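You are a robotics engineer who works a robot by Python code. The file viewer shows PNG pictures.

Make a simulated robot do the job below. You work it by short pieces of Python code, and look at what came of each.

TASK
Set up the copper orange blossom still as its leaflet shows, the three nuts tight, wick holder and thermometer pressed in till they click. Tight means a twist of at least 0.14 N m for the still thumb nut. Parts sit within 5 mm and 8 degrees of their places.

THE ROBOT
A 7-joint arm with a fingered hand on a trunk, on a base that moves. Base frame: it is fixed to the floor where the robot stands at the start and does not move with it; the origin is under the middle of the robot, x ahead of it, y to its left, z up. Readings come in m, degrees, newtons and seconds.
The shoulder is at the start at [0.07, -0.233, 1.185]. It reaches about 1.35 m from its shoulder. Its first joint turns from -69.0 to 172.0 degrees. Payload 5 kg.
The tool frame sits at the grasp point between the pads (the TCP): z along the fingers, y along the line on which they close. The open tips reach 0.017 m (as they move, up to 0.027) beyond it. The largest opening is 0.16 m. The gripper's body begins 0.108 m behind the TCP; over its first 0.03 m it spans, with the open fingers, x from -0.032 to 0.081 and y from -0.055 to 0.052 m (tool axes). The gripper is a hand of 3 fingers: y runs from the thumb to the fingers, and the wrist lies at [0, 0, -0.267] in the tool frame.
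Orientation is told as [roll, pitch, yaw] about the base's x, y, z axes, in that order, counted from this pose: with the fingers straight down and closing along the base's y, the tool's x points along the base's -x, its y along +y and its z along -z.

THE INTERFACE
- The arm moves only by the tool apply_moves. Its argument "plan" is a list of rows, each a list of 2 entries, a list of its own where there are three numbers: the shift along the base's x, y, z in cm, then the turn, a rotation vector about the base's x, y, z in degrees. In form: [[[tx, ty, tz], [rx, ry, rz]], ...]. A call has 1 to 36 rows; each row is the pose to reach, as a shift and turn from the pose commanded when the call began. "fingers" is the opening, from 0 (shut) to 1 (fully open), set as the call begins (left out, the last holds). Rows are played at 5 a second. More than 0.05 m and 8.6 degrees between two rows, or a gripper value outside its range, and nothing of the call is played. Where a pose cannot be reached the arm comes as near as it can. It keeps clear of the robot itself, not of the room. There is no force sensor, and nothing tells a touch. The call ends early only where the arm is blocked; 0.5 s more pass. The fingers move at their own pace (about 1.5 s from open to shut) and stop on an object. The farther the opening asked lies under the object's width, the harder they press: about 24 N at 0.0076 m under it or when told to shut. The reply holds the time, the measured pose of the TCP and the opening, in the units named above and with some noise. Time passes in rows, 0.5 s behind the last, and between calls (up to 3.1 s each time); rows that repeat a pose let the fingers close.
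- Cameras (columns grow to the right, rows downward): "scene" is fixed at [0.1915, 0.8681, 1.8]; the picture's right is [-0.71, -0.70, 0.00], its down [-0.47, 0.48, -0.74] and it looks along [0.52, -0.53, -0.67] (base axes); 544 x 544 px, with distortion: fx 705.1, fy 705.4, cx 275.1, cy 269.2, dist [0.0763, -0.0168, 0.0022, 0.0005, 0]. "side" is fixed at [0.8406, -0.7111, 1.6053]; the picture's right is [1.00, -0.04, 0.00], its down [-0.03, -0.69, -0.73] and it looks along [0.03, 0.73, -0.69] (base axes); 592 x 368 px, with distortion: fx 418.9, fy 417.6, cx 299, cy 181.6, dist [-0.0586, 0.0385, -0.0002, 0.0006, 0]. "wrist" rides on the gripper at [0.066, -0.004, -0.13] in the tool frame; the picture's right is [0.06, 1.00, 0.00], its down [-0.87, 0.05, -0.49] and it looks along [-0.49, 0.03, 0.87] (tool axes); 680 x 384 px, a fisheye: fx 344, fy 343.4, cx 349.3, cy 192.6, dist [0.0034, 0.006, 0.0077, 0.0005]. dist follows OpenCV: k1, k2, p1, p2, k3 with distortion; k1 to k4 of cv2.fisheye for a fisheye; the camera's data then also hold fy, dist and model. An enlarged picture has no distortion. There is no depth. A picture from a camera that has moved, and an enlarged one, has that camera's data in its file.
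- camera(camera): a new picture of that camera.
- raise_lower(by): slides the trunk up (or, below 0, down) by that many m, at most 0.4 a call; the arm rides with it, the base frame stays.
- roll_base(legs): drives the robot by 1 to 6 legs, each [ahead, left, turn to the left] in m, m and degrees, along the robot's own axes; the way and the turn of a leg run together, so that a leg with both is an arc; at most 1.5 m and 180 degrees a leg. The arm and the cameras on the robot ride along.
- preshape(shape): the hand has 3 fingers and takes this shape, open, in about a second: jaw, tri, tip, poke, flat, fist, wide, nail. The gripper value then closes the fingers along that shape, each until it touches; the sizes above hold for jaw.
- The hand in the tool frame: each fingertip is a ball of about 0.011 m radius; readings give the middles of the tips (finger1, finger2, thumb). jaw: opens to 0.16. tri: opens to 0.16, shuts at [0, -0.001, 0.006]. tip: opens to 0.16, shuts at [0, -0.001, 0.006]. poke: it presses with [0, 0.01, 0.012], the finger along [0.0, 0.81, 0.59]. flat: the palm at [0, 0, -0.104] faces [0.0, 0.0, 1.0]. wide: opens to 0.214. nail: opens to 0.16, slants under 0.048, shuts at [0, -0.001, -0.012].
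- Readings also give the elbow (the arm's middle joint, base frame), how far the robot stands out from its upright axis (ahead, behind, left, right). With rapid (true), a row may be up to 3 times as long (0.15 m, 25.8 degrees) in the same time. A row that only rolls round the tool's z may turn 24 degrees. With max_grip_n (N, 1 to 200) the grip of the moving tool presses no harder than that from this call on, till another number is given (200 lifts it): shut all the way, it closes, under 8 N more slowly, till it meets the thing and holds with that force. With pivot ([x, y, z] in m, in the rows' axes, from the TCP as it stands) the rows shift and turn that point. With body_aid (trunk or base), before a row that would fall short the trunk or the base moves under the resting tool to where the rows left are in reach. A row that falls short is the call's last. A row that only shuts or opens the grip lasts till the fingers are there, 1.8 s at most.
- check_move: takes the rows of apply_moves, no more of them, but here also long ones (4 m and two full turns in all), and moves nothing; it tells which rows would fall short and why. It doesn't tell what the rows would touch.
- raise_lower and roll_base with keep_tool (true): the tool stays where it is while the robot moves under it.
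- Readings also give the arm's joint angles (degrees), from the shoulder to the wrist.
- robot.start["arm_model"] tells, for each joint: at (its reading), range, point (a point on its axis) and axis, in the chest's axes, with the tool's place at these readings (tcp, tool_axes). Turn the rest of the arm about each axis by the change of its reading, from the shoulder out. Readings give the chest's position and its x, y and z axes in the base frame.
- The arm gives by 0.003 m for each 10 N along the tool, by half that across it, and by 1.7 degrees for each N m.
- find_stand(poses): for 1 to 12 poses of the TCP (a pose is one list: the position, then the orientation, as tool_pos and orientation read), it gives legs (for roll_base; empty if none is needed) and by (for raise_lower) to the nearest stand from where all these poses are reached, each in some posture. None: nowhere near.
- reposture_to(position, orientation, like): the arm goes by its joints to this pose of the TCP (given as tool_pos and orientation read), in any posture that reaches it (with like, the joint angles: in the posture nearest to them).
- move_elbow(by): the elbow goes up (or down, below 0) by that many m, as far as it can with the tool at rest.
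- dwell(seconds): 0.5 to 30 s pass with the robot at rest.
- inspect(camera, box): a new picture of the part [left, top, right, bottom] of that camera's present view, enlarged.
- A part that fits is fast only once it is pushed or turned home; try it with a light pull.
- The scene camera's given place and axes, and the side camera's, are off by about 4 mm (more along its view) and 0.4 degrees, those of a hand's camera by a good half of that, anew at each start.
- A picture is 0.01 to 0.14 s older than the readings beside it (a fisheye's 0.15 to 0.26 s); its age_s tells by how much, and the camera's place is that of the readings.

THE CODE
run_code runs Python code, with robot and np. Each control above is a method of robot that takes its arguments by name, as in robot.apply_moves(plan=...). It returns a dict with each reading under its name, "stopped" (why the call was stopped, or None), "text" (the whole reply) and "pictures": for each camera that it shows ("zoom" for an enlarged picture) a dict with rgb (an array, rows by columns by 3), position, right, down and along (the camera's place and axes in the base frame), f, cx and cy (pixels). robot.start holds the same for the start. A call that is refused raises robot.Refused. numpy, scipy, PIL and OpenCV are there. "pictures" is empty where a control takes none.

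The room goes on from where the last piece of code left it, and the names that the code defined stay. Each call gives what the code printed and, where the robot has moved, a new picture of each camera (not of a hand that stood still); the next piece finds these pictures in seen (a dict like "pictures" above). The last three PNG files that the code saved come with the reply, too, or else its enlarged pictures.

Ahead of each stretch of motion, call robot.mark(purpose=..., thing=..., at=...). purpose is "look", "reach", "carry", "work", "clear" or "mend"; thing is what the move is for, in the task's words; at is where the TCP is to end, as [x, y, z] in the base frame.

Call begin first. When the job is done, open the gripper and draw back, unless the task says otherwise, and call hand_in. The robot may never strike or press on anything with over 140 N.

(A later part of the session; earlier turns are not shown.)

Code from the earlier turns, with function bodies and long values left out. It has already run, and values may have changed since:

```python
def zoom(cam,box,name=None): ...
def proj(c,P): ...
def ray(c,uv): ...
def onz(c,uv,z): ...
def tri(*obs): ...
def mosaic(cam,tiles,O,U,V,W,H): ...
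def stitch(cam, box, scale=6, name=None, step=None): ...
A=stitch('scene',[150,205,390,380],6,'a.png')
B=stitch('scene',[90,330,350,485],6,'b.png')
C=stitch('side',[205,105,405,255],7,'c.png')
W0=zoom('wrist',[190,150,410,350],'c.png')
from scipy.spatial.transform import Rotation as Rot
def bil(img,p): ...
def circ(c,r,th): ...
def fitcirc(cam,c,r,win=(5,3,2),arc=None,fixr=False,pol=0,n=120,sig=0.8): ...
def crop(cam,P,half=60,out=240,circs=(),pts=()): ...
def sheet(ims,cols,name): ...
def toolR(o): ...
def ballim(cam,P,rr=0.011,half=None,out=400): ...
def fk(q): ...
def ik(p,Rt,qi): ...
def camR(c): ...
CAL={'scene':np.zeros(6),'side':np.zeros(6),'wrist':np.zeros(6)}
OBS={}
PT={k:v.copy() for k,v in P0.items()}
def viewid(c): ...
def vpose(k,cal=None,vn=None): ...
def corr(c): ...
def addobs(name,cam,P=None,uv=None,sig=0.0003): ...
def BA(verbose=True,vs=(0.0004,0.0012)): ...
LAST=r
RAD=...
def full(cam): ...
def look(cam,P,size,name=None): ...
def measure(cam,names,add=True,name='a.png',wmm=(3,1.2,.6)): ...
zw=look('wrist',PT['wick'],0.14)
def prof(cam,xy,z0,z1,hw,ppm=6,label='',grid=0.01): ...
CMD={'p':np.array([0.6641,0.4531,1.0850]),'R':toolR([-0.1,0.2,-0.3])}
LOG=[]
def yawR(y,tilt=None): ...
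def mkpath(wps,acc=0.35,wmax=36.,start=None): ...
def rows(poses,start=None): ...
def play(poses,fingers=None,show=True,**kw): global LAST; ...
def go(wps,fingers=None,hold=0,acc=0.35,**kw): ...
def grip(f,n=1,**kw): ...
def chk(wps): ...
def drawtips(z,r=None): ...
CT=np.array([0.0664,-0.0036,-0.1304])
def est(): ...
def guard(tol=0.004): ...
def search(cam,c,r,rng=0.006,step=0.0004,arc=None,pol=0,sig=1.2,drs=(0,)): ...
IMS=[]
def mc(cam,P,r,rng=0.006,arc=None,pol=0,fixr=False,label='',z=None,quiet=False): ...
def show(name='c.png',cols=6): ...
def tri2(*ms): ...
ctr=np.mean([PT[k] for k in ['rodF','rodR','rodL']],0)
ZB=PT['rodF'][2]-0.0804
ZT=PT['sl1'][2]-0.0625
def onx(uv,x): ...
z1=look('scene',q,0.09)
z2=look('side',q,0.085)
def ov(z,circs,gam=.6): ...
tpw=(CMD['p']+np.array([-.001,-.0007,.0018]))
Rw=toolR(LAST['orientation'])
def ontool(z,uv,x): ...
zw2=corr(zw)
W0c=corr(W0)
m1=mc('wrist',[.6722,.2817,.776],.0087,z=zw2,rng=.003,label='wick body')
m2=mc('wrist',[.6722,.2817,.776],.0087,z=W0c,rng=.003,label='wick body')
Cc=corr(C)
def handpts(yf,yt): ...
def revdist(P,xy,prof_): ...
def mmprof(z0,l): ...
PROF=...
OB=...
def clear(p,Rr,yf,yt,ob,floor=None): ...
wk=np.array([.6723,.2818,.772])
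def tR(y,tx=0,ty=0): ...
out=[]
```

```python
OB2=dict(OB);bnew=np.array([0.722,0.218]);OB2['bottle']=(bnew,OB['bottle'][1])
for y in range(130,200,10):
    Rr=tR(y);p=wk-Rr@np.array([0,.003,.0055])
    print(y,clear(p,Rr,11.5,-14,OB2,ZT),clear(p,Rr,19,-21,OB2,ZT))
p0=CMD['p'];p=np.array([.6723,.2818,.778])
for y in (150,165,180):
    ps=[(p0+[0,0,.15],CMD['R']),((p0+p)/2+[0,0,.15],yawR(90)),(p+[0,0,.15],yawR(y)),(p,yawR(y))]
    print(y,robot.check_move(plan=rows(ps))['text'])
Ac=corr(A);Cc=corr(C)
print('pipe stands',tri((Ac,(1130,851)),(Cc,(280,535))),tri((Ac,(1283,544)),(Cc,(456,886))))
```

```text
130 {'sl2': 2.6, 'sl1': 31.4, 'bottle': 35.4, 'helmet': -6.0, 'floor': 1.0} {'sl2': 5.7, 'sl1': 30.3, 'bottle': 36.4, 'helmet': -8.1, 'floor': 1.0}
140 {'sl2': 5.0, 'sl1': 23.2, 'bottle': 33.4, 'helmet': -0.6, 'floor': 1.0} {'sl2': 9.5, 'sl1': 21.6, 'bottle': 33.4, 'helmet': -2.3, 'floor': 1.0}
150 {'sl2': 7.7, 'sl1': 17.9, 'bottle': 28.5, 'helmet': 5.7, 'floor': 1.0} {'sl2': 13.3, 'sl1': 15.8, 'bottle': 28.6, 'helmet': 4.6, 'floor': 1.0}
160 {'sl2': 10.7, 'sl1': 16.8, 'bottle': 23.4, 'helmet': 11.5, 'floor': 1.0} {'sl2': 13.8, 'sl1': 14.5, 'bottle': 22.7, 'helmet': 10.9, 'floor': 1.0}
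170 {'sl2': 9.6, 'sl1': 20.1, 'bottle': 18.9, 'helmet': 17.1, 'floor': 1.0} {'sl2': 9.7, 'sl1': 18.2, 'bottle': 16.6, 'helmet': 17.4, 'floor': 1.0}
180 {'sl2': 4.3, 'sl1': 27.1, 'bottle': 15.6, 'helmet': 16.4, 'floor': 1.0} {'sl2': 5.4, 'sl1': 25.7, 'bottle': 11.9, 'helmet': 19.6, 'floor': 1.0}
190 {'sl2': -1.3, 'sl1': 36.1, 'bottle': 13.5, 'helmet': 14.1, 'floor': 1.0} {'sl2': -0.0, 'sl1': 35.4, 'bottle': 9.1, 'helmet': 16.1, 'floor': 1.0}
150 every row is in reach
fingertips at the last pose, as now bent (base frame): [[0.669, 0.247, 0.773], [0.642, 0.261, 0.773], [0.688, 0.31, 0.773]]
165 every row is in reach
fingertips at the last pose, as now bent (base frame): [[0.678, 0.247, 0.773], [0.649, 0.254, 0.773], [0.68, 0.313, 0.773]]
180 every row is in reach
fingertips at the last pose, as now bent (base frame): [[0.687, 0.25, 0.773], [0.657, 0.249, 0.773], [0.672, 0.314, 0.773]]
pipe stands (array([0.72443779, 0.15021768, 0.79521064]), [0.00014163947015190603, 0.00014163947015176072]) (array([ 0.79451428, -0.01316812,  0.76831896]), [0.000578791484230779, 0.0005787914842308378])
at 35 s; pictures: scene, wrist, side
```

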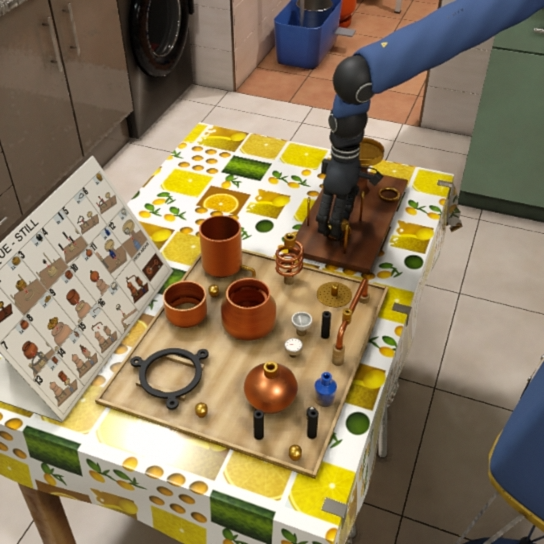

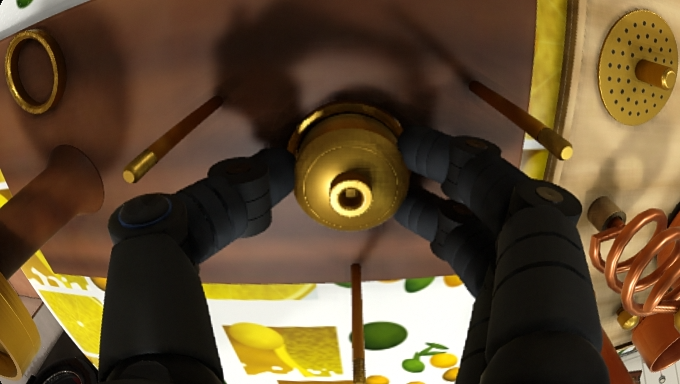

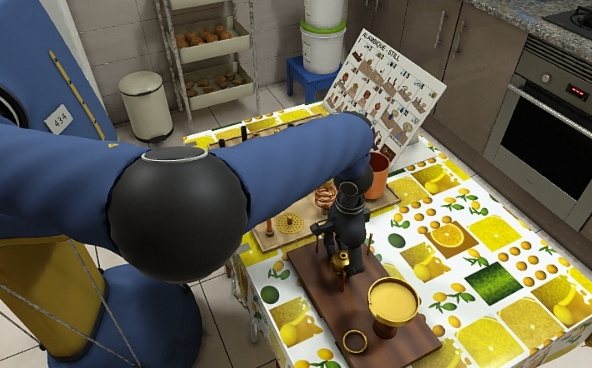

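```python
p=CMD['p'].copy();b=PT['bottle']
robot.mark(purpose='clear',thing='burner',at=[float(p[0]),float(p[1]),0.90])
grip(0.38)
robot.mark(purpose='reach',thing='bottle (to make room at the wick holder)',at=[float(b[0]),float(b[1]),0.822])
ps=mkpath([((p[0],p[1],0.885),17,.15,.012),((p[0]-.05,p[1]+.06,0.95),45,.2,.05),((b[0]+.01,b[1]-.01,0.93),150,.2,.05),((b[0],b[1],0.865),160,.12)],wmax=41)
print(len(ps));play(ps);est()
for cam in ['scene','side']: mc(cam,[ctr[0],ctr[1],ZB+.0351],.0087,label='burner',rng=.004)
ms={k:mc('wrist',PT[k],RAD[k],label=k,rng=.004) for k in ['bottle','sl2','sl1','helmet','pipesock']}
show()
```

```text
t 35.8 n 1 cmd [ 0.9702 -0.1316  0.7949] err mm [-1.2  0.8  0.3] deg [ 0.35 -0.1   0.1 ] open 0.0603 tips [[0.0154, 0.0428, 0.0069], [-0.0146, 0.0406, 0.0059], [0.0001, -0.0423, 0.0043]] q [110.1, 34.6, -123.5, 105.6, -64.5, 9.9, 51.2]
25
t 41.3 n 25 cmd [0.6823 0.2348 0.865 ] err mm [-1.3 -0.   0.7] deg [-0.03  0.22  0.2 ] open 0.0601 tips [[0.0146, 0.0413, 0.0073], [-0.0146, 0.0406, 0.0059], [0.0001, -0.0423, 0.0043]] q [119.4, -0.9, -111.3, 124.4, -56.2, 12.9, -36.8]
bias mm: reading [-1.3 -0.   0.7] camera [-0.7  0.7  0.3]
scene burner d mm [0.64 1.19] r 8.11 res 0.16
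side burner d mm [ 0.36 -0.9 ] r 8.62 res 0.07
wrist bottle d mm [-0.31 -0.34] r 9.35 res 0.07
wrist sl2 d mm [-0.07 -0.72] r 8.54 res 0.04
wrist sl1 d mm [-0.01 -1.78] r 8.83 res 0.01
wrist helmet d mm [-0.29 -1.36] r 11.46 res 0.08
pipesock out of view
at 41 s; pictures: scene, wrist, side, c.png
```

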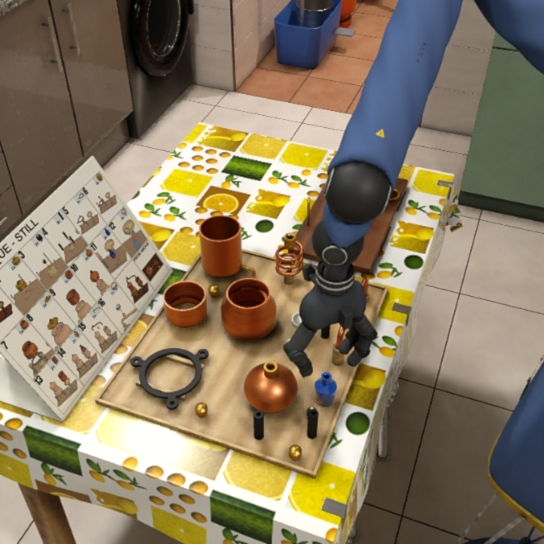

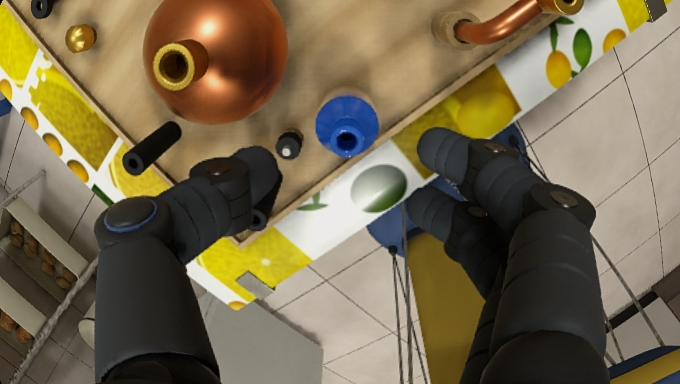

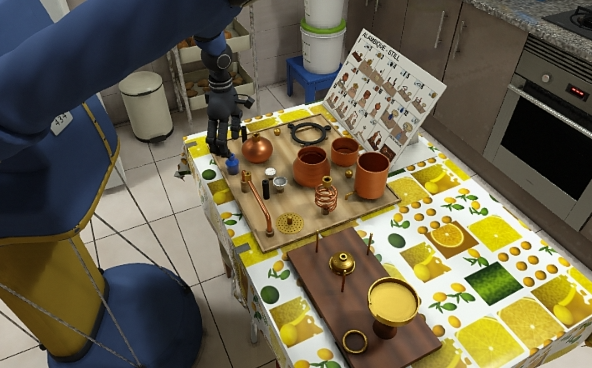

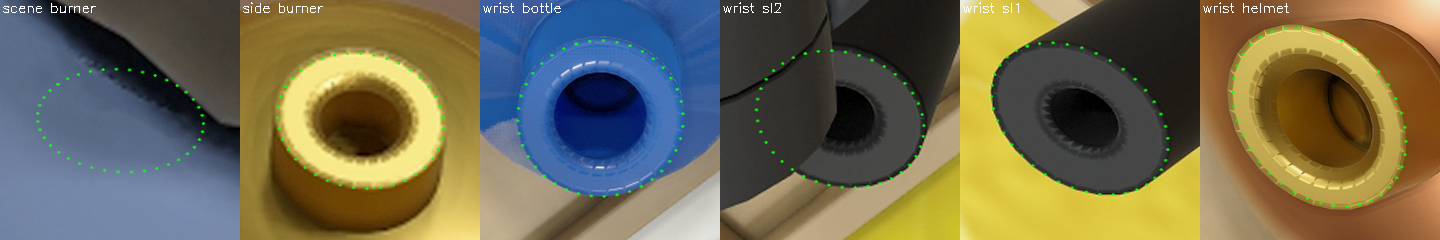

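```python
for k in ['bottle','sl1','helmet']: addobs(k,ms[k][0],P=ms[k][1],sig=.0002)
PT['wickb']=np.array([.6723,.2818,.7753]);m=mc('wrist',PT['wickb'],.0087,rng=.003,label='wickb');addobs('wickb',m[0],P=m[1],sig=.0002)
for z_ in (zw,W0):
    m=mc('wrist',PT['wickb'],.0087,z=corr(z_),rng=.003);addobs('wickb',m[0],P=m[1],sig=.0002)
OBS.pop(('scene','wick'),None)
BA(vs=(0.0007,0.002));IMS.clear()
ZT=PT['sl1'][2]-0.0625;ZB=PT['rodF'][2]-0.0804
print({k:PT[k].round(4) for k in ['bottle','wickb','sl1','rodF']})
CMD['p']+=np.array([-.0007,0,.0003])
b=PT['bottle'].copy();Rr=yawR(160);g=np.array([b[0],b[1],b[2]-.0045])-Rr@np.array([0,.003,.0055])
go([(g,160,.05)],fingers=0.2);est();guard()
m=mc('wrist',b,.0094,rng=.005,label='bottle');assert np.linalg.norm(m[1]-b)<.003
grip(0,max_grip_n=12);est()
m1=mc('wrist',b,.0094,rng=.005,label='bottle');m2=mc('scene',b,.0094,rng=.005,label='bottle');show()
z1=look('scene',b,0.12);z2=look('wrist',b,0.09);sheet([drawtips(z1),drawtips(z2)],2,'a.png')
```

```text
wrist wickb d mm [-0.08 -0.95] r 8.6 res 0.04
wrist  d mm [ 0.17 -0.27] r 8.75 res 0.08
wrist  d mm [ 0.24 -0.36] r 8.69 res 0.14
scene [3.8 0.2 3. ] [-0.36  0.06 -0.2 ]
side [0.2 4.2 1.4] [ 0.03  0.02 -0.02]
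wrist [ 0.5 -1.9 -4.1] [-0.12  0.06  0.06]
w0 [-0.07 -0.15  0.31] [-0.047  0.002  0.012]
w1 [ 0.33 -0.18 -0.09] [-0.043  0.022  0.044]
w10 [-0.07 -0.24 -0.03] [ 0.048 -0.014  0.044]
w12 [-0.03  0.35 -0.66] [-0.003 -0.017 -0.086]
w2 [-0.32  0.01  1.2 ] [ 0.024 -0.031  0.068]
w7 [ 0.19  0.06 -0.86] [-0.009  0.054 -0.065]
median err mm 0.09 worst [('scene', 'tc3', np.float64(1.0)), ('side', 'tip0_2', np.float64(0.9)), ('scene', 'bc1', np.float64(0.8)), ('w0', 'funnel', np.float64(0.8)), ('side', 'tc3', np.float64(0.7)), ('side', 'bc1', np.float64(0.7))]
sd mm [0.63 0.63 1.37]
{'bottle': array([0.682 , 0.2347, 0.8208]), 'wickb': array([0.6722, 0.2813, 0.7754]), 'sl1': array([0.7105, 0.3741, 0.8188]), 'rodF': array([ 1.0342, -0.1003,  0.8512])}
t 42.9 n 6 cmd [0.6831 0.2375 0.8218] err mm [0.5 0.5 0.3] deg [-0.03  0.22  0.1 ] open 0.0324 tips [[0.0149, 0.0263, 0.0058], [-0.0157, 0.0256, 0.0057], [-0.0005, -0.0281, 0.0049]] q [115.8, -2.4, -113.9, 123.3, -55.8, 8.9, -37.4]
bias mm: reading [0.5 0.5 0.3] camera [ 0.1  2.2 -0.5]
wrist bottle d mm [0.23 2.27] r 9.54 res 0.03
t 44.8 n 1 cmd [0.6831 0.2375 0.8218] err mm [0.5 0.4 0.4] deg [-0.03  0.22  0.1 ] open 0.0069 tips [[0.0152, 0.0139, 0.0062], [-0.0151, 0.0132, 0.0056], [-0.0002, -0.0141, 0.004]] q [115.8, -2.4, -113.9, 123.3, -55.8, 8.9, -37.4]
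bias mm: reading [0.5 0.4 0.4] camera [ 0.1  2.1 -0.4]
wrist bottle d mm [-0.07  0.33] r 9.58 res 0.03
scene bottle d mm [-0.48 -1.85] r 9.44 res 0.04
at 45 s; pictures: scene, wrist, side, c.png, a.png
```

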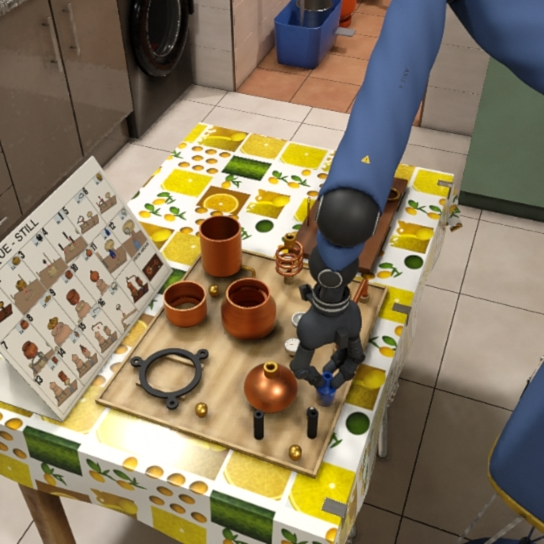

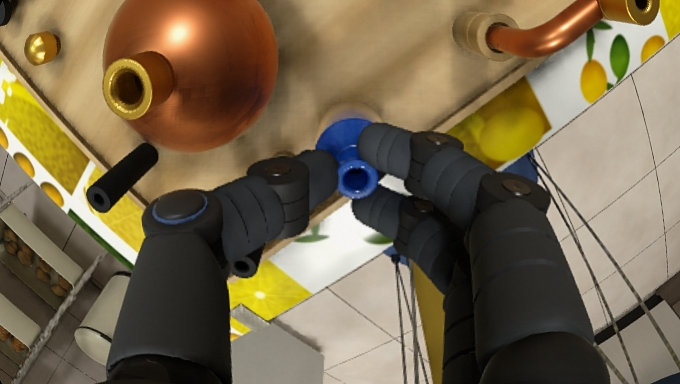

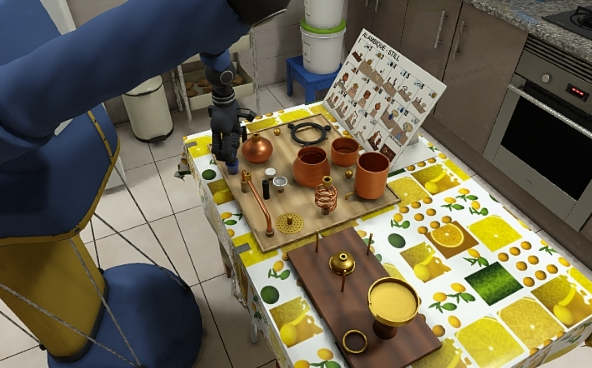

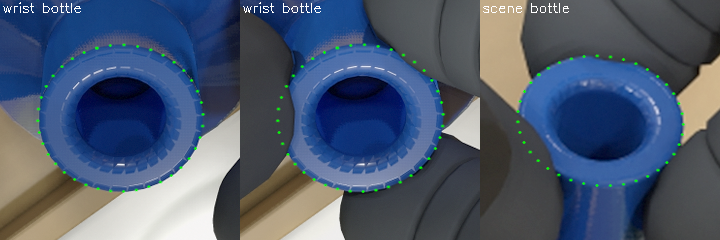

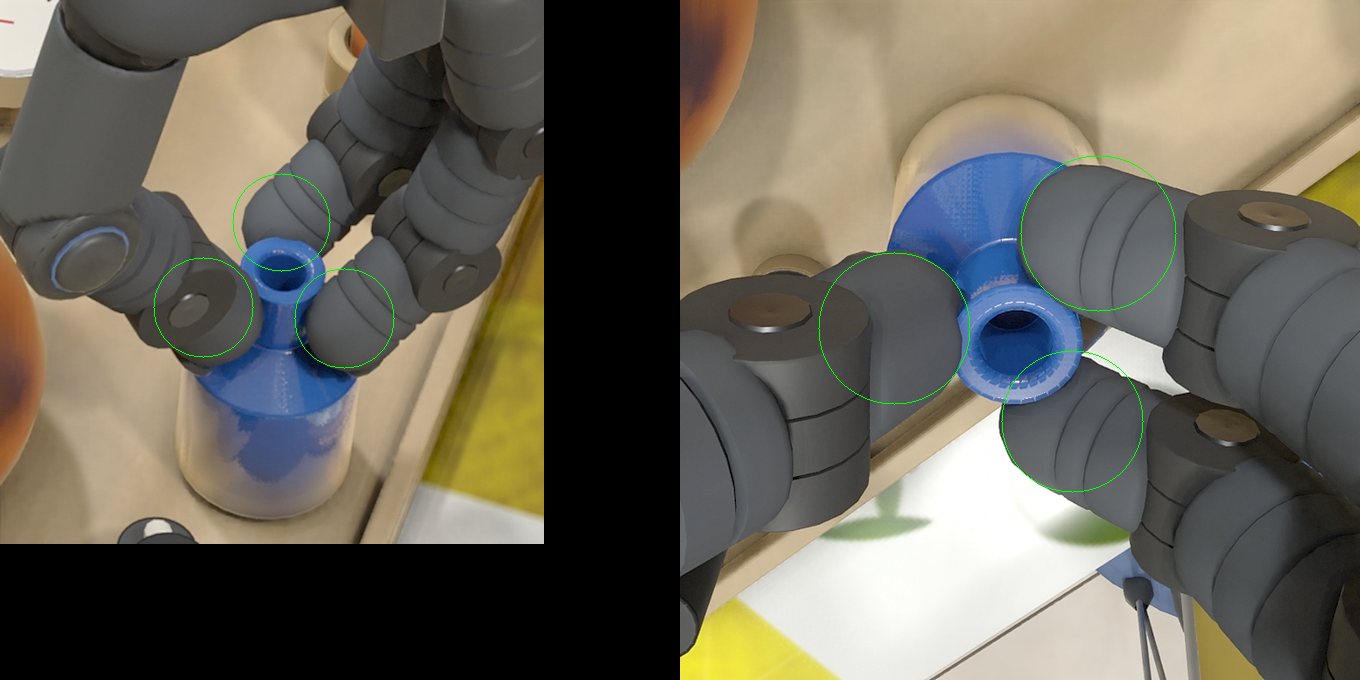

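```python
p=CMD['p'].copy();d=np.array([0.716,0.221,0])-b*[1,1,0]
robot.mark(purpose='carry',thing='bottle (set aside to make room)',at=list(map(float,p+d)))
go([(p+[0,0,.008],None,.05,.006),(p+d+[0,0,.008],None,.06,.006),(p+d+[0,0,-.0003],None,.03)]);guard()
PT['bottle2']=b+d;RAD['bottle2']=.0094
wk=PT['wickb'].copy();Rr=yawR(160);g=np.array([wk[0],wk[1],wk[2]-.0037])-Rr@np.array([0,.0045,.0055])
robot.mark(purpose='reach',thing='wick holder',at=list(map(float,g)))
grip(0.15)
p=CMD['p'].copy()
go([((p[0],p[1],0.858),None,.1,.012),((g[0],g[1],0.858),None,.1,.012),((g[0],g[1],0.845),None,.06)]);est()
for cam in ['scene','side']: mc(cam,PT['bottle2'],.0094,label='bottle2',rng=.005)
for k in ['wickb','sl1','bottle2']: mc('wrist',PT[k],RAD.get(k,.0087),label=k,rng=.005)
show()
OB['bottle']=(PT['bottle2'],OB['bottle'][1])
ft=np.array(LAST['fingertips'])*1e3
for z in (0.83,0.81,0.79,g[2]): print(z,clear(np.array([g[0],g[1],z]),Rr,ft[0,1],ft[2,1],OB,ZT))
```

```text
t 46.5 n 6 cmd [0.717  0.2238 0.8215] err mm [ 0.1 -0.1 -0.3] deg [-0.03  0.22  0.1 ] open 0.0068 tips [[0.0152, 0.0139, 0.0062], [-0.0151, 0.0132, 0.0056], [-0.0002, -0.0141, 0.004]] q [116.0, -0.1, -115.8, 121.4, -55.2, 9.8, -41.8]
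t 47.6 n 1 cmd [0.717  0.2238 0.8215] err mm [ 0.1 -0.1 -0.8] deg [-0.03  0.22  0.1 ] open 0.024 tips [[0.0149, 0.023, 0.0065], [-0.0153, 0.022, 0.0067], [-0.0001, -0.0236, 0.0048]] q [116.0, -0.1, -115.8, 121.4, -55.2, 9.8, -41.7]
t 49.5 n 8 cmd [0.6737 0.2856 0.845 ] err mm [0.1 0.2 0.5] deg [-0.12  0.26  0.1 ] open 0.0241 tips [[0.0149, 0.0219, 0.0059], [-0.0153, 0.022, 0.0067], [-0.0001, -0.0236, 0.0048]] q [117.5, -6.4, -110.7, 119.8, -56.4, 12.7, -35.4]
bias mm: reading [0.1 0.2 0.5] camera [0.8 2.3 0.3]
scene bottle2 d mm [-0.45  0.19] r 9.39 res 0.02
side bottle2 d mm [-0.15 -0.02] r 9.52 res 0.05
wrist wickb d mm [1.75 1.26] r 8.83 res 0.02
wrist sl1 d mm [0.89 0.38] r 8.83 res 0.02
wrist bottle2 d mm [1.   2.13] r 9.44 res 0.06
0.83 {'sl2': 15.6, 'sl1': 44.4, 'bottle': 30.7, 'helmet': 23.3, 'floor': 53.7}
0.81 {'sl2': 14.9, 'sl1': 32.2, 'bottle': 23.2, 'helmet': 17.2, 'floor': 33.7}
0.79 {'sl2': 14.9, 'sl1': 18.6, 'bottle': 17.2, 'helmet': 13.0, 'floor': 13.7}
0.7772154195037683 {'sl2': 14.9, 'sl1': 12.7, 'bottle': 15.7, 'helmet': 10.6, 'floor': 0.9}
at 50 s; pictures: scene, wrist, side, c.png
```

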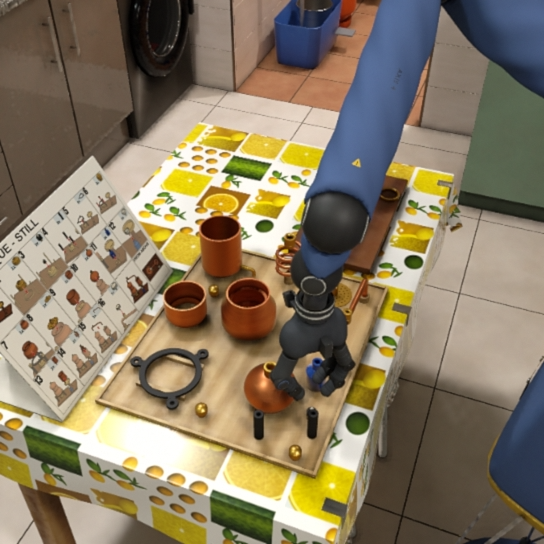

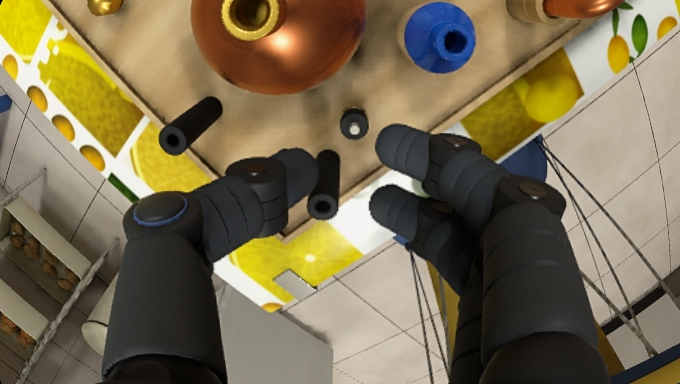

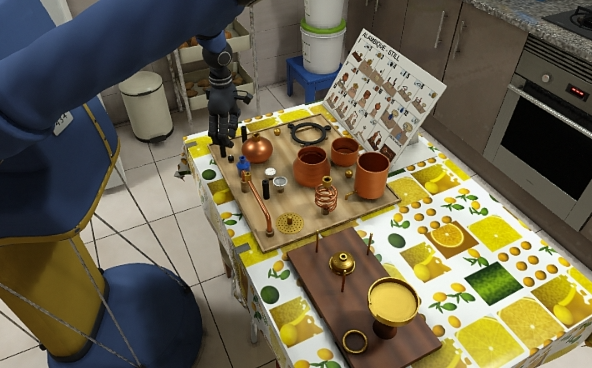

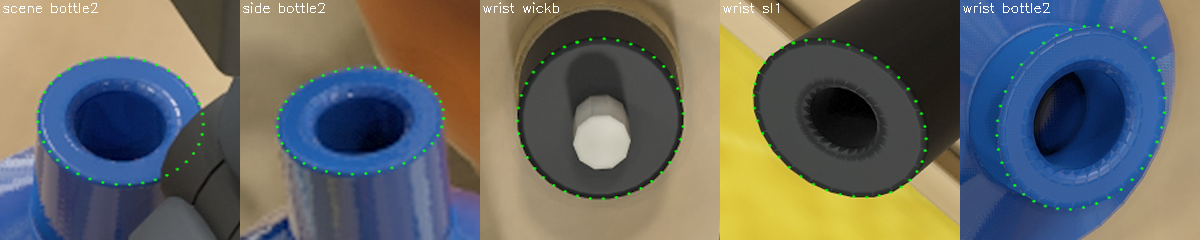

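```python
RM=np.mean([LOG[i]['R'].T@LOG[i]['cam'][1] for i in range(len(LOG)) if LOG[i]['cam'] is not None],0)
RMs=[toolR(l['ori']).T@l['cam'][1] for l in LOG if l['cam'] is not None];RM=Rot.from_matrix(RMs).mean().as_matrix()
print('mount in tool from readings',np.mean([toolR(l['ori']).T@(l['cam'][0]-l['pos']) for l in LOG if l['cam'] is not None],0))
_corr=corr
def corr(c):
    """as before; a present wrist picture is placed at the commanded pose, which is steadier than the reading"""
    c=_corr(c)
    if c['vid'][0]=='w' and USECMD[0]:
        Rt=c['R0']@RM.T;c['position']=CMD['p']+Rt@CT+c['R0']@CAL['wrist'][:3]
    return c
USECMD=[True]
for k in ['wickb','sl1','bottle2']: mc('wrist',PT[k],RAD.get(k,.0087),label=k,rng=.005)
IMS.clear()
go([(g+[0,0,.02],160,.06,0),(g+[0,0,.0005],160,.03)]);est();guard(.003)
m=mc('wrist',wk,.0087,rng=.005,label='wick');assert np.linalg.norm(m[1]-wk)<.003
grip(0,max_grip_n=20);est()
m=mc('wrist',wk,.0087,rng=.005,label='wick');show()
z1=look('scene',wk,0.1);z2=look('wrist',wk,0.07);sheet([drawtips(z1),drawtips(z2)],2,'a.png')
```

```text
mount in tool from readings [ 0.06614016 -0.00362599 -0.12957061]
wrist wickb d mm [ 1.83 -0.86] r 8.82 res 0.02
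wrist sl1 d mm [ 0.86 -2.1 ] r 8.8 res 0.02
wrist bottle2 d mm [0.92 0.22] r 9.42 res 0.05
t 51.4 n 8 cmd [0.6737 0.2856 0.7777] err mm [0.6 0.2 0.1] deg [-0.12  0.26  0.1 ] open 0.0241 tips [[0.0149, 0.0219, 0.0059], [-0.0153, 0.022, 0.0067], [-0.0001, -0.0236, 0.0048]] q [112.5, -8.7, -115.5, 118.4, -54.6, 6.9, -36.2]
bias mm: reading [0.6 0.2 0.1] camera [-1.2  0.6 -0.4]
wrist wick d mm [2.58 0.08] r 8.48 res 0.05
t 52.7 n 1 cmd [0.6737 0.2856 0.7777] err mm [0.6 0.1 0.2] deg [-0.03  0.22  0.1 ] open 0.0053 tips [[0.0153, 0.0145, 0.007], [-0.0153, 0.013, 0.0062], [-0.0006, -0.0132, 0.0044]] q [112.5, -8.7, -115.5, 118.4, -54.6, 6.9, -36.2]
bias mm: reading [0.6 0.1 0.2] camera [-1.2  0.5 -0.2]
wrist wick d mm [1.18 0.72] r 8.36 res 0.01
at 53 s; pictures: scene, wrist, side, c.png, a.png
```

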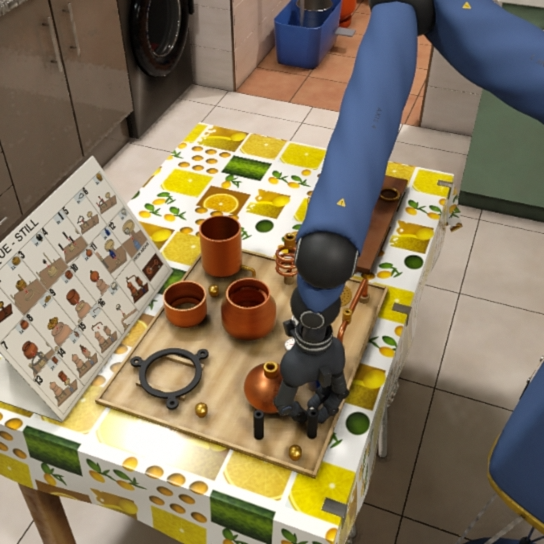

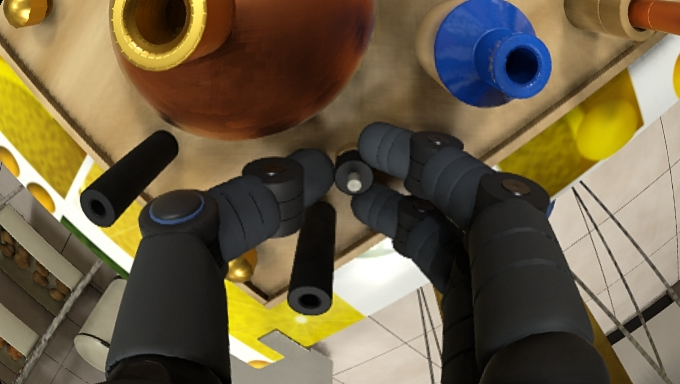

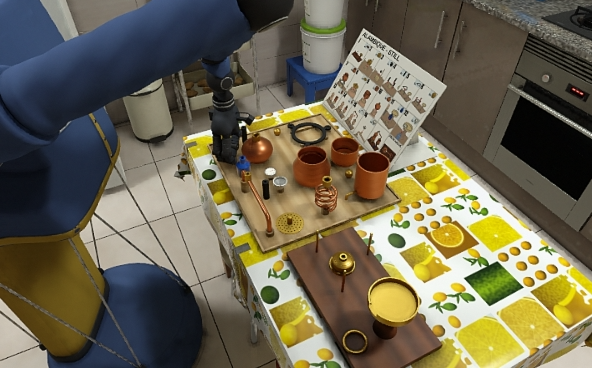

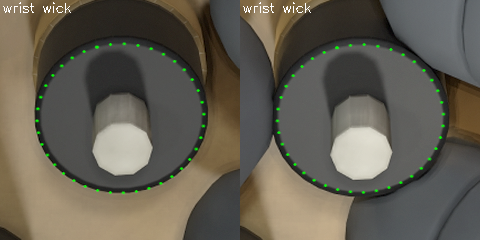

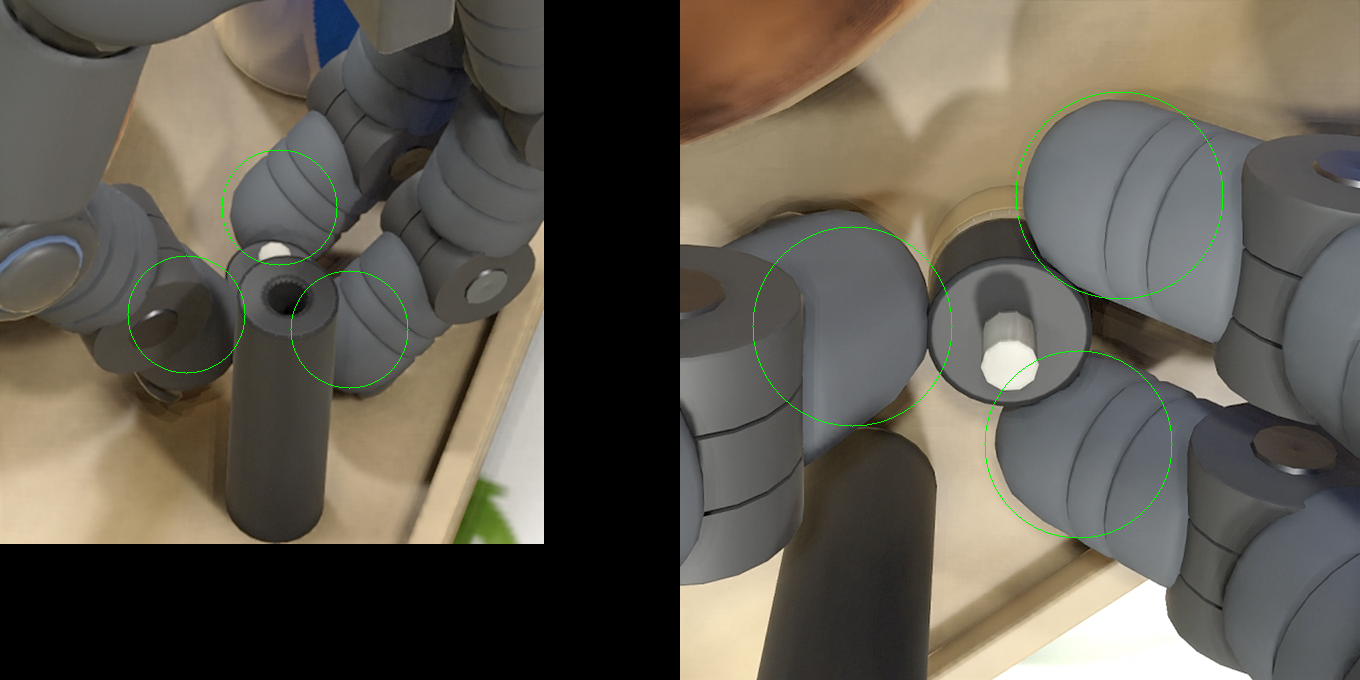

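```python
bn=np.array([ctr[0]+.0002,ctr[1]-.001,ZB+.0351]);Rn=yawR(125)
offw=np.array([0,.0045,.0023])   # top of the holder's body in the tool frame
tg=bn+[0,0,.0108]-Rn@offw
robot.mark(purpose='carry',thing='wick holder',at=list(map(float,tg)))
p=CMD['p'].copy()
go([(p+[0,0,.015],None,.04,0),((p[0],p[1],.935),None,.18,.05),((tg[0],tg[1],.935),125,.22,.05),(tg+[0,0,.028],125,.12)]);est()
def hp(off): return CMD['p']+CMD['R']@np.array(off)
mb={cam:mc(cam,bn,.0087 if cam!='wrist' else .0084,label='burner',rng=.004) for cam in ['scene','side','wrist']}
mh={cam:mc(cam,hp(offw),.0087 if cam!='wrist' else .0084,label='holder',rng=.004) for cam in ['scene','side','wrist']}
show()
z1=look('scene',bn+[0,0,.02],0.08);z2=look('side',bn+[0,0,.02],0.08);z3=look('wrist',bn+[0,0,.015],0.06)
cs=[(bn,.0087),(hp(offw),.0087)];sheet([ov(z1,cs),ov(z2,cs),ov(z3,cs)],2,'a.png')
```

```text
t 58.0 n 24 cmd [ 0.9723 -0.1274  0.847 ] err mm [ 1.4 -0.3 -0.1] deg [0.11 0.2  0.1 ] open 0.0045 tips [[0.0154, 0.013, 0.0057], [-0.0159, 0.0119, 0.0059], [-0.0001, -0.0132, 0.0041]] q [116.2, 32.9, -126.4, 105.9, -63.7, 15.1, -55.8]
bias mm: reading [ 1.4 -0.3 -0.1] camera [2.  1.2 0. ]
scene burner d mm [-0.52  1.66] r 8.73 res 0.04
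side burner d mm [3.49 1.94] r 9.07 res 0.1
wrist burner d mm [ 3.04 -2.45] r 8.52 res 0.06
scene holder d mm [-0.64  0.42] r 8.47 res 0.1
side holder d mm [-0.58 -0.85] r 8.23 res 0.1
wrist holder d mm [-0.02 -0.31] r 8.59 res 0.1
at 58 s; pictures: scene, wrist, side, c.png, a.png
```

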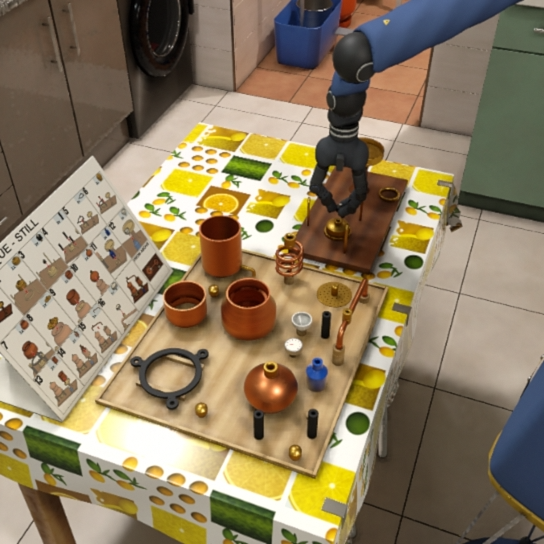

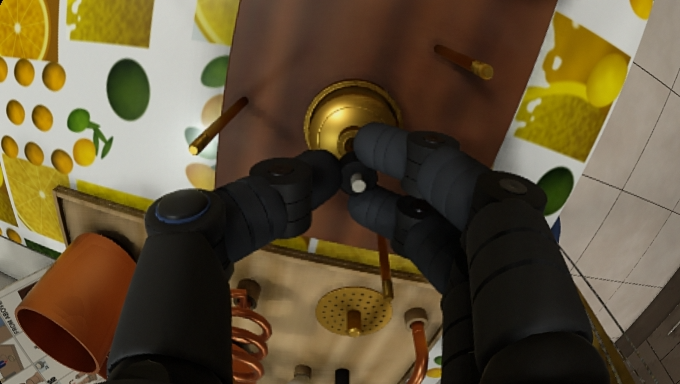

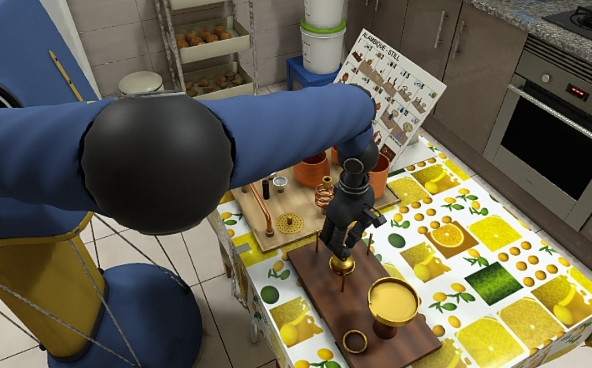

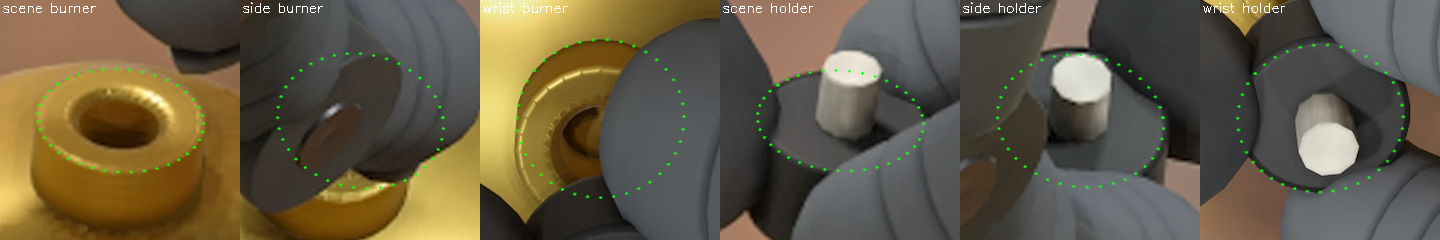

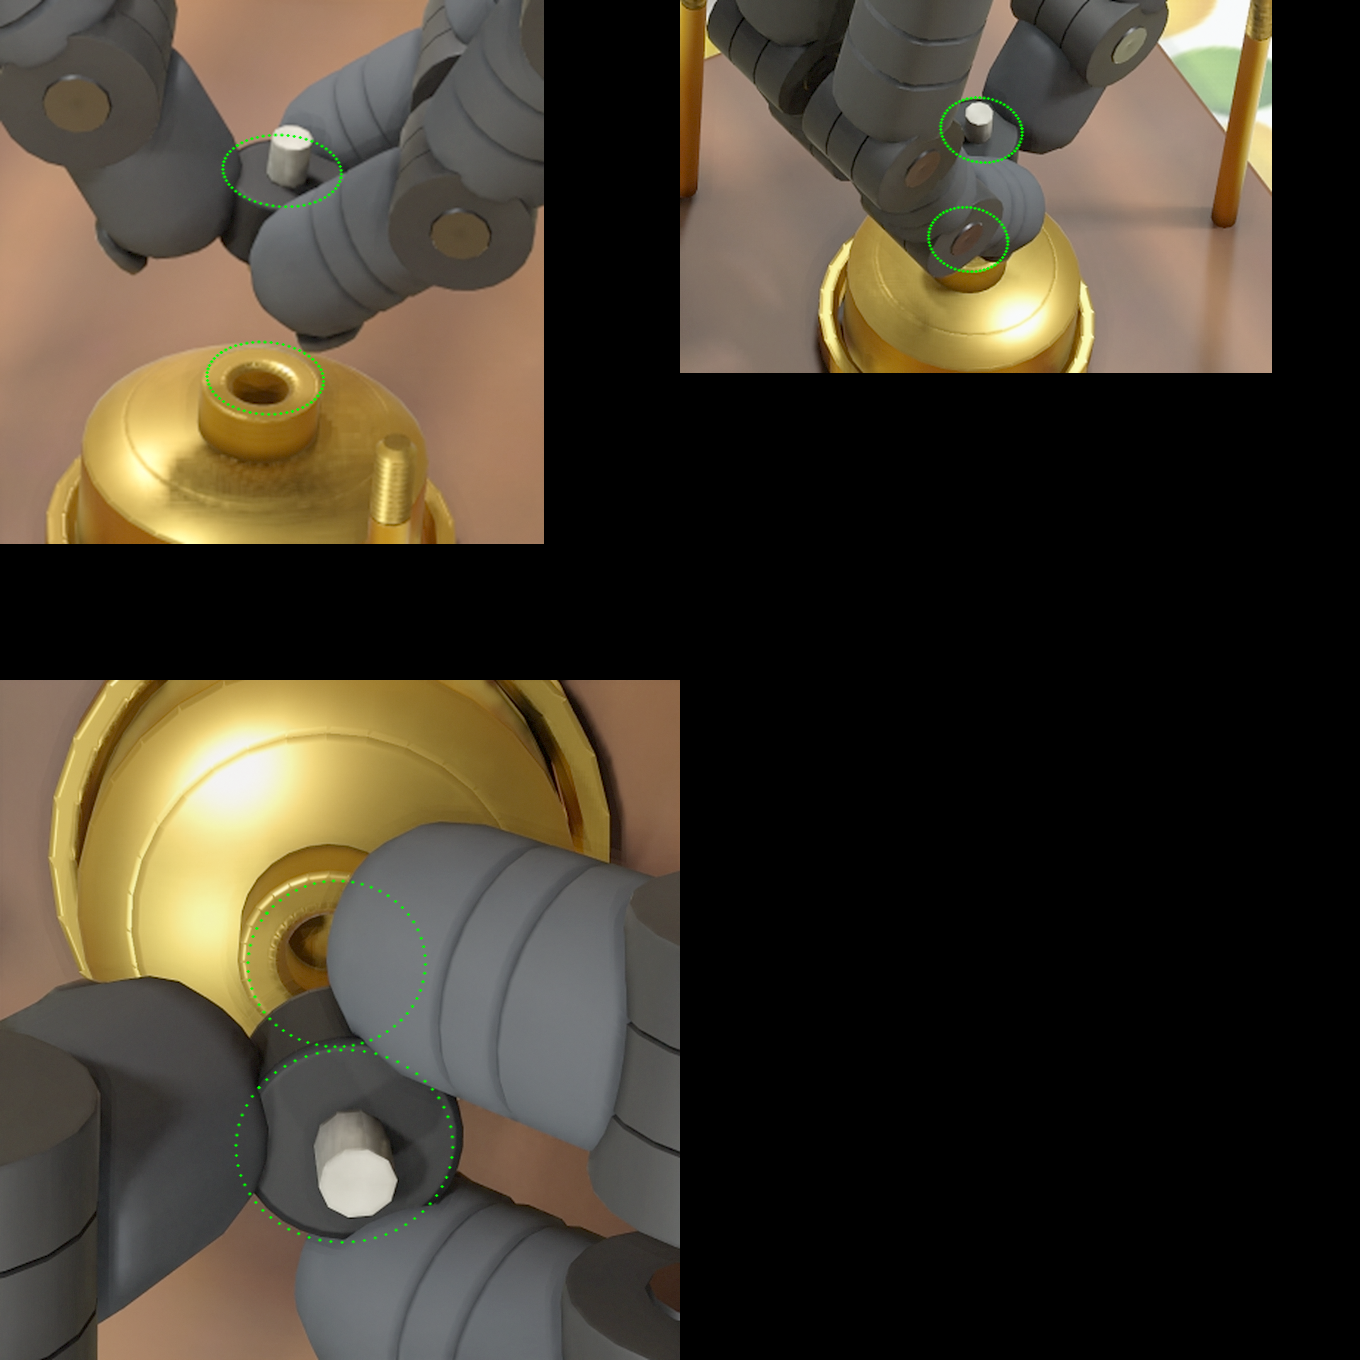

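```python
bn=np.array([ctr[0]+.00044,ctr[1]-.00024,0.8050])
tipw=hp(offw)+[0,0,.006]
mt={cam:mc(cam,tipw,.003,label='wick tip',rng=.003,pol=-1,fixr=True) for cam in ['scene','side','wrist']}
print(tri2(mt['scene'],mt['side']),tri2(*mt.values()))
T1=tri2(mt['scene'],mt['side'])[0]
z1=look('scene',T1-[0,0,.008],0.035);z2=look('side',T1-[0,0,.008],0.035);z3=look('wrist',T1-[0,0,.008],0.035)
cs=[(T1,.003),(T1-[0,0,.007],.0088),(T1-[0,0,.007],.003),(T1-[0,0,.0178],.0088)]
sheet([ov(z1,cs,.45),ov(z2,cs,.45),ov(z3,cs,.45)],2,'a.png');show()
print(T1-bn)
```

```text
scene wick tip d mm [-0.7  -0.74] r 3.0 res 0.04
side wick tip d mm [-0.84 -0.28] r 3.0 res 0.05
wrist wick tip d mm [-0.63 -0.65] r 3.0 res 0.02
(array([ 0.96774553, -0.13045352,  0.85094125]), array([0.01, 0.01])) (array([ 0.96787025, -0.13054086,  0.85081293]), array([0.05, 0.19, 0.19]))
[-0.00112855 -0.00124081  0.04594125]
at 58 s; pictures: a.png, c.png
```

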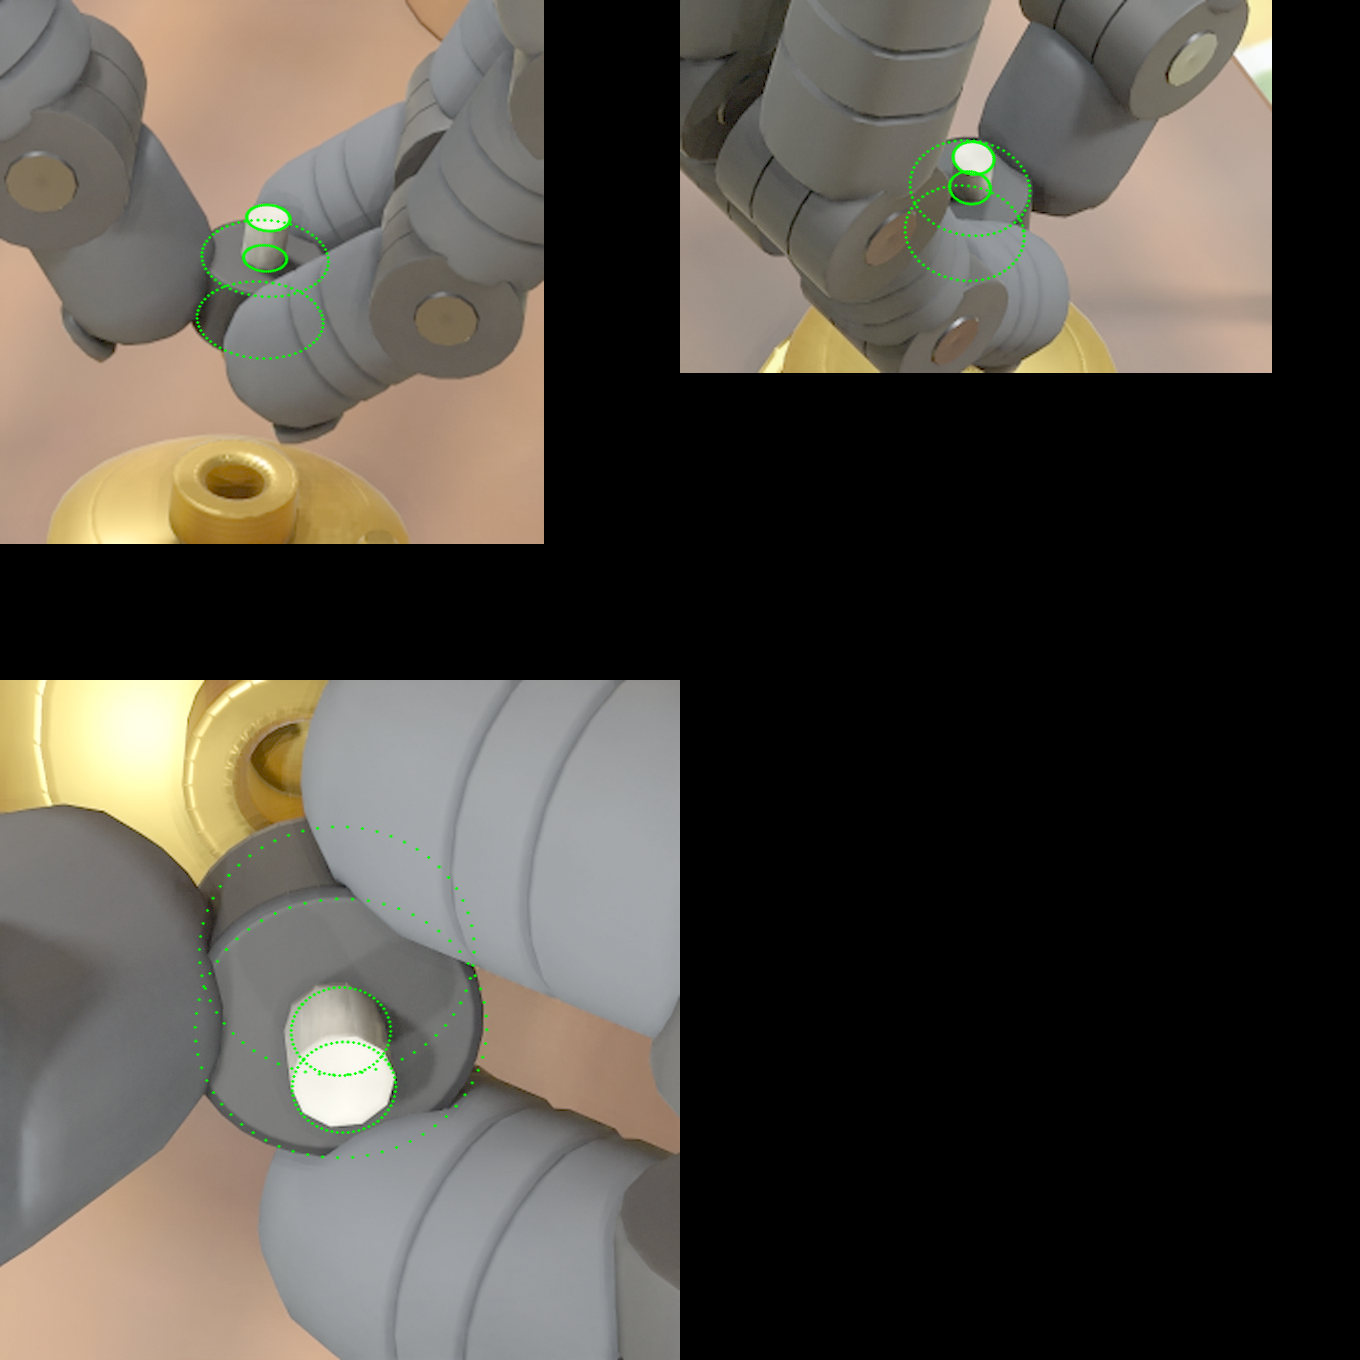

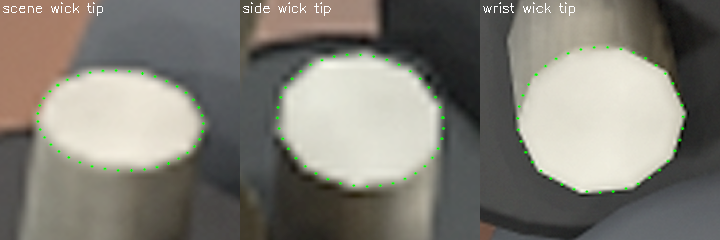

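```python
p=CMD['p'].copy();d=np.array([.0003,.0012,0]);pf=p+d-[0,0,.0281]
robot.mark(purpose='work',thing='wick holder (press in till it clicks)',at=list(map(float,pf)))
go([(p+d-[0,0,.014],None,.04,.004),(pf,None,.015,0),(pf-[0,0,.0045],None,.01)],hold=1,max_grip_n=24);est()
tipw=bn+[0,0,.0178]
mt={cam:mc(cam,tipw,.003,label='wick tip',rng=.004,pol=-1,fixr=True) for cam in ['scene','side','wrist']}
print(tri2(mt['scene'],mt['side']),tipw)
z1=look('scene',bn,0.07);z2=look('side',bn,0.07);z3=look('wrist',bn,0.06)
cs=[(tipw,.003),(bn,.0088)];sheet([ov(z1,cs),ov(z2,cs),ov(z3,cs)],2,'a.png');show()
```

```text
t 60.3 n 11 cmd [ 0.9726 -0.1262  0.8144] err mm [1.8 0.5 4. ] deg [0.02 0.14 0.1 ] open 0.0058 tips [[0.0154, 0.013, 0.0057], [-0.0148, 0.0109, 0.0047], [0.0005, -0.0122, 0.0043]] q [112.1, 33.5, -123.9, 105.0, -64.9, 12.1, -56.6]
bias mm: reading [1.8 0.5 4. ] camera [2.2 1.5 2.6]
scene wick tip d mm [ 0.07 -1.29] r 3.0 res 0.05
side wick tip d mm [-0.36  0.03] r 3.0 res 0.04
wrist wick tip d mm [ 0.41 -2.02] r 3.0 res 0.05
(array([ 0.96837583, -0.12975082,  0.82354167]), array([0.02, 0.02])) [ 0.96887408 -0.12921271  0.8228    ]
at 60 s; pictures: scene, wrist, side, a.png, c.png
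```

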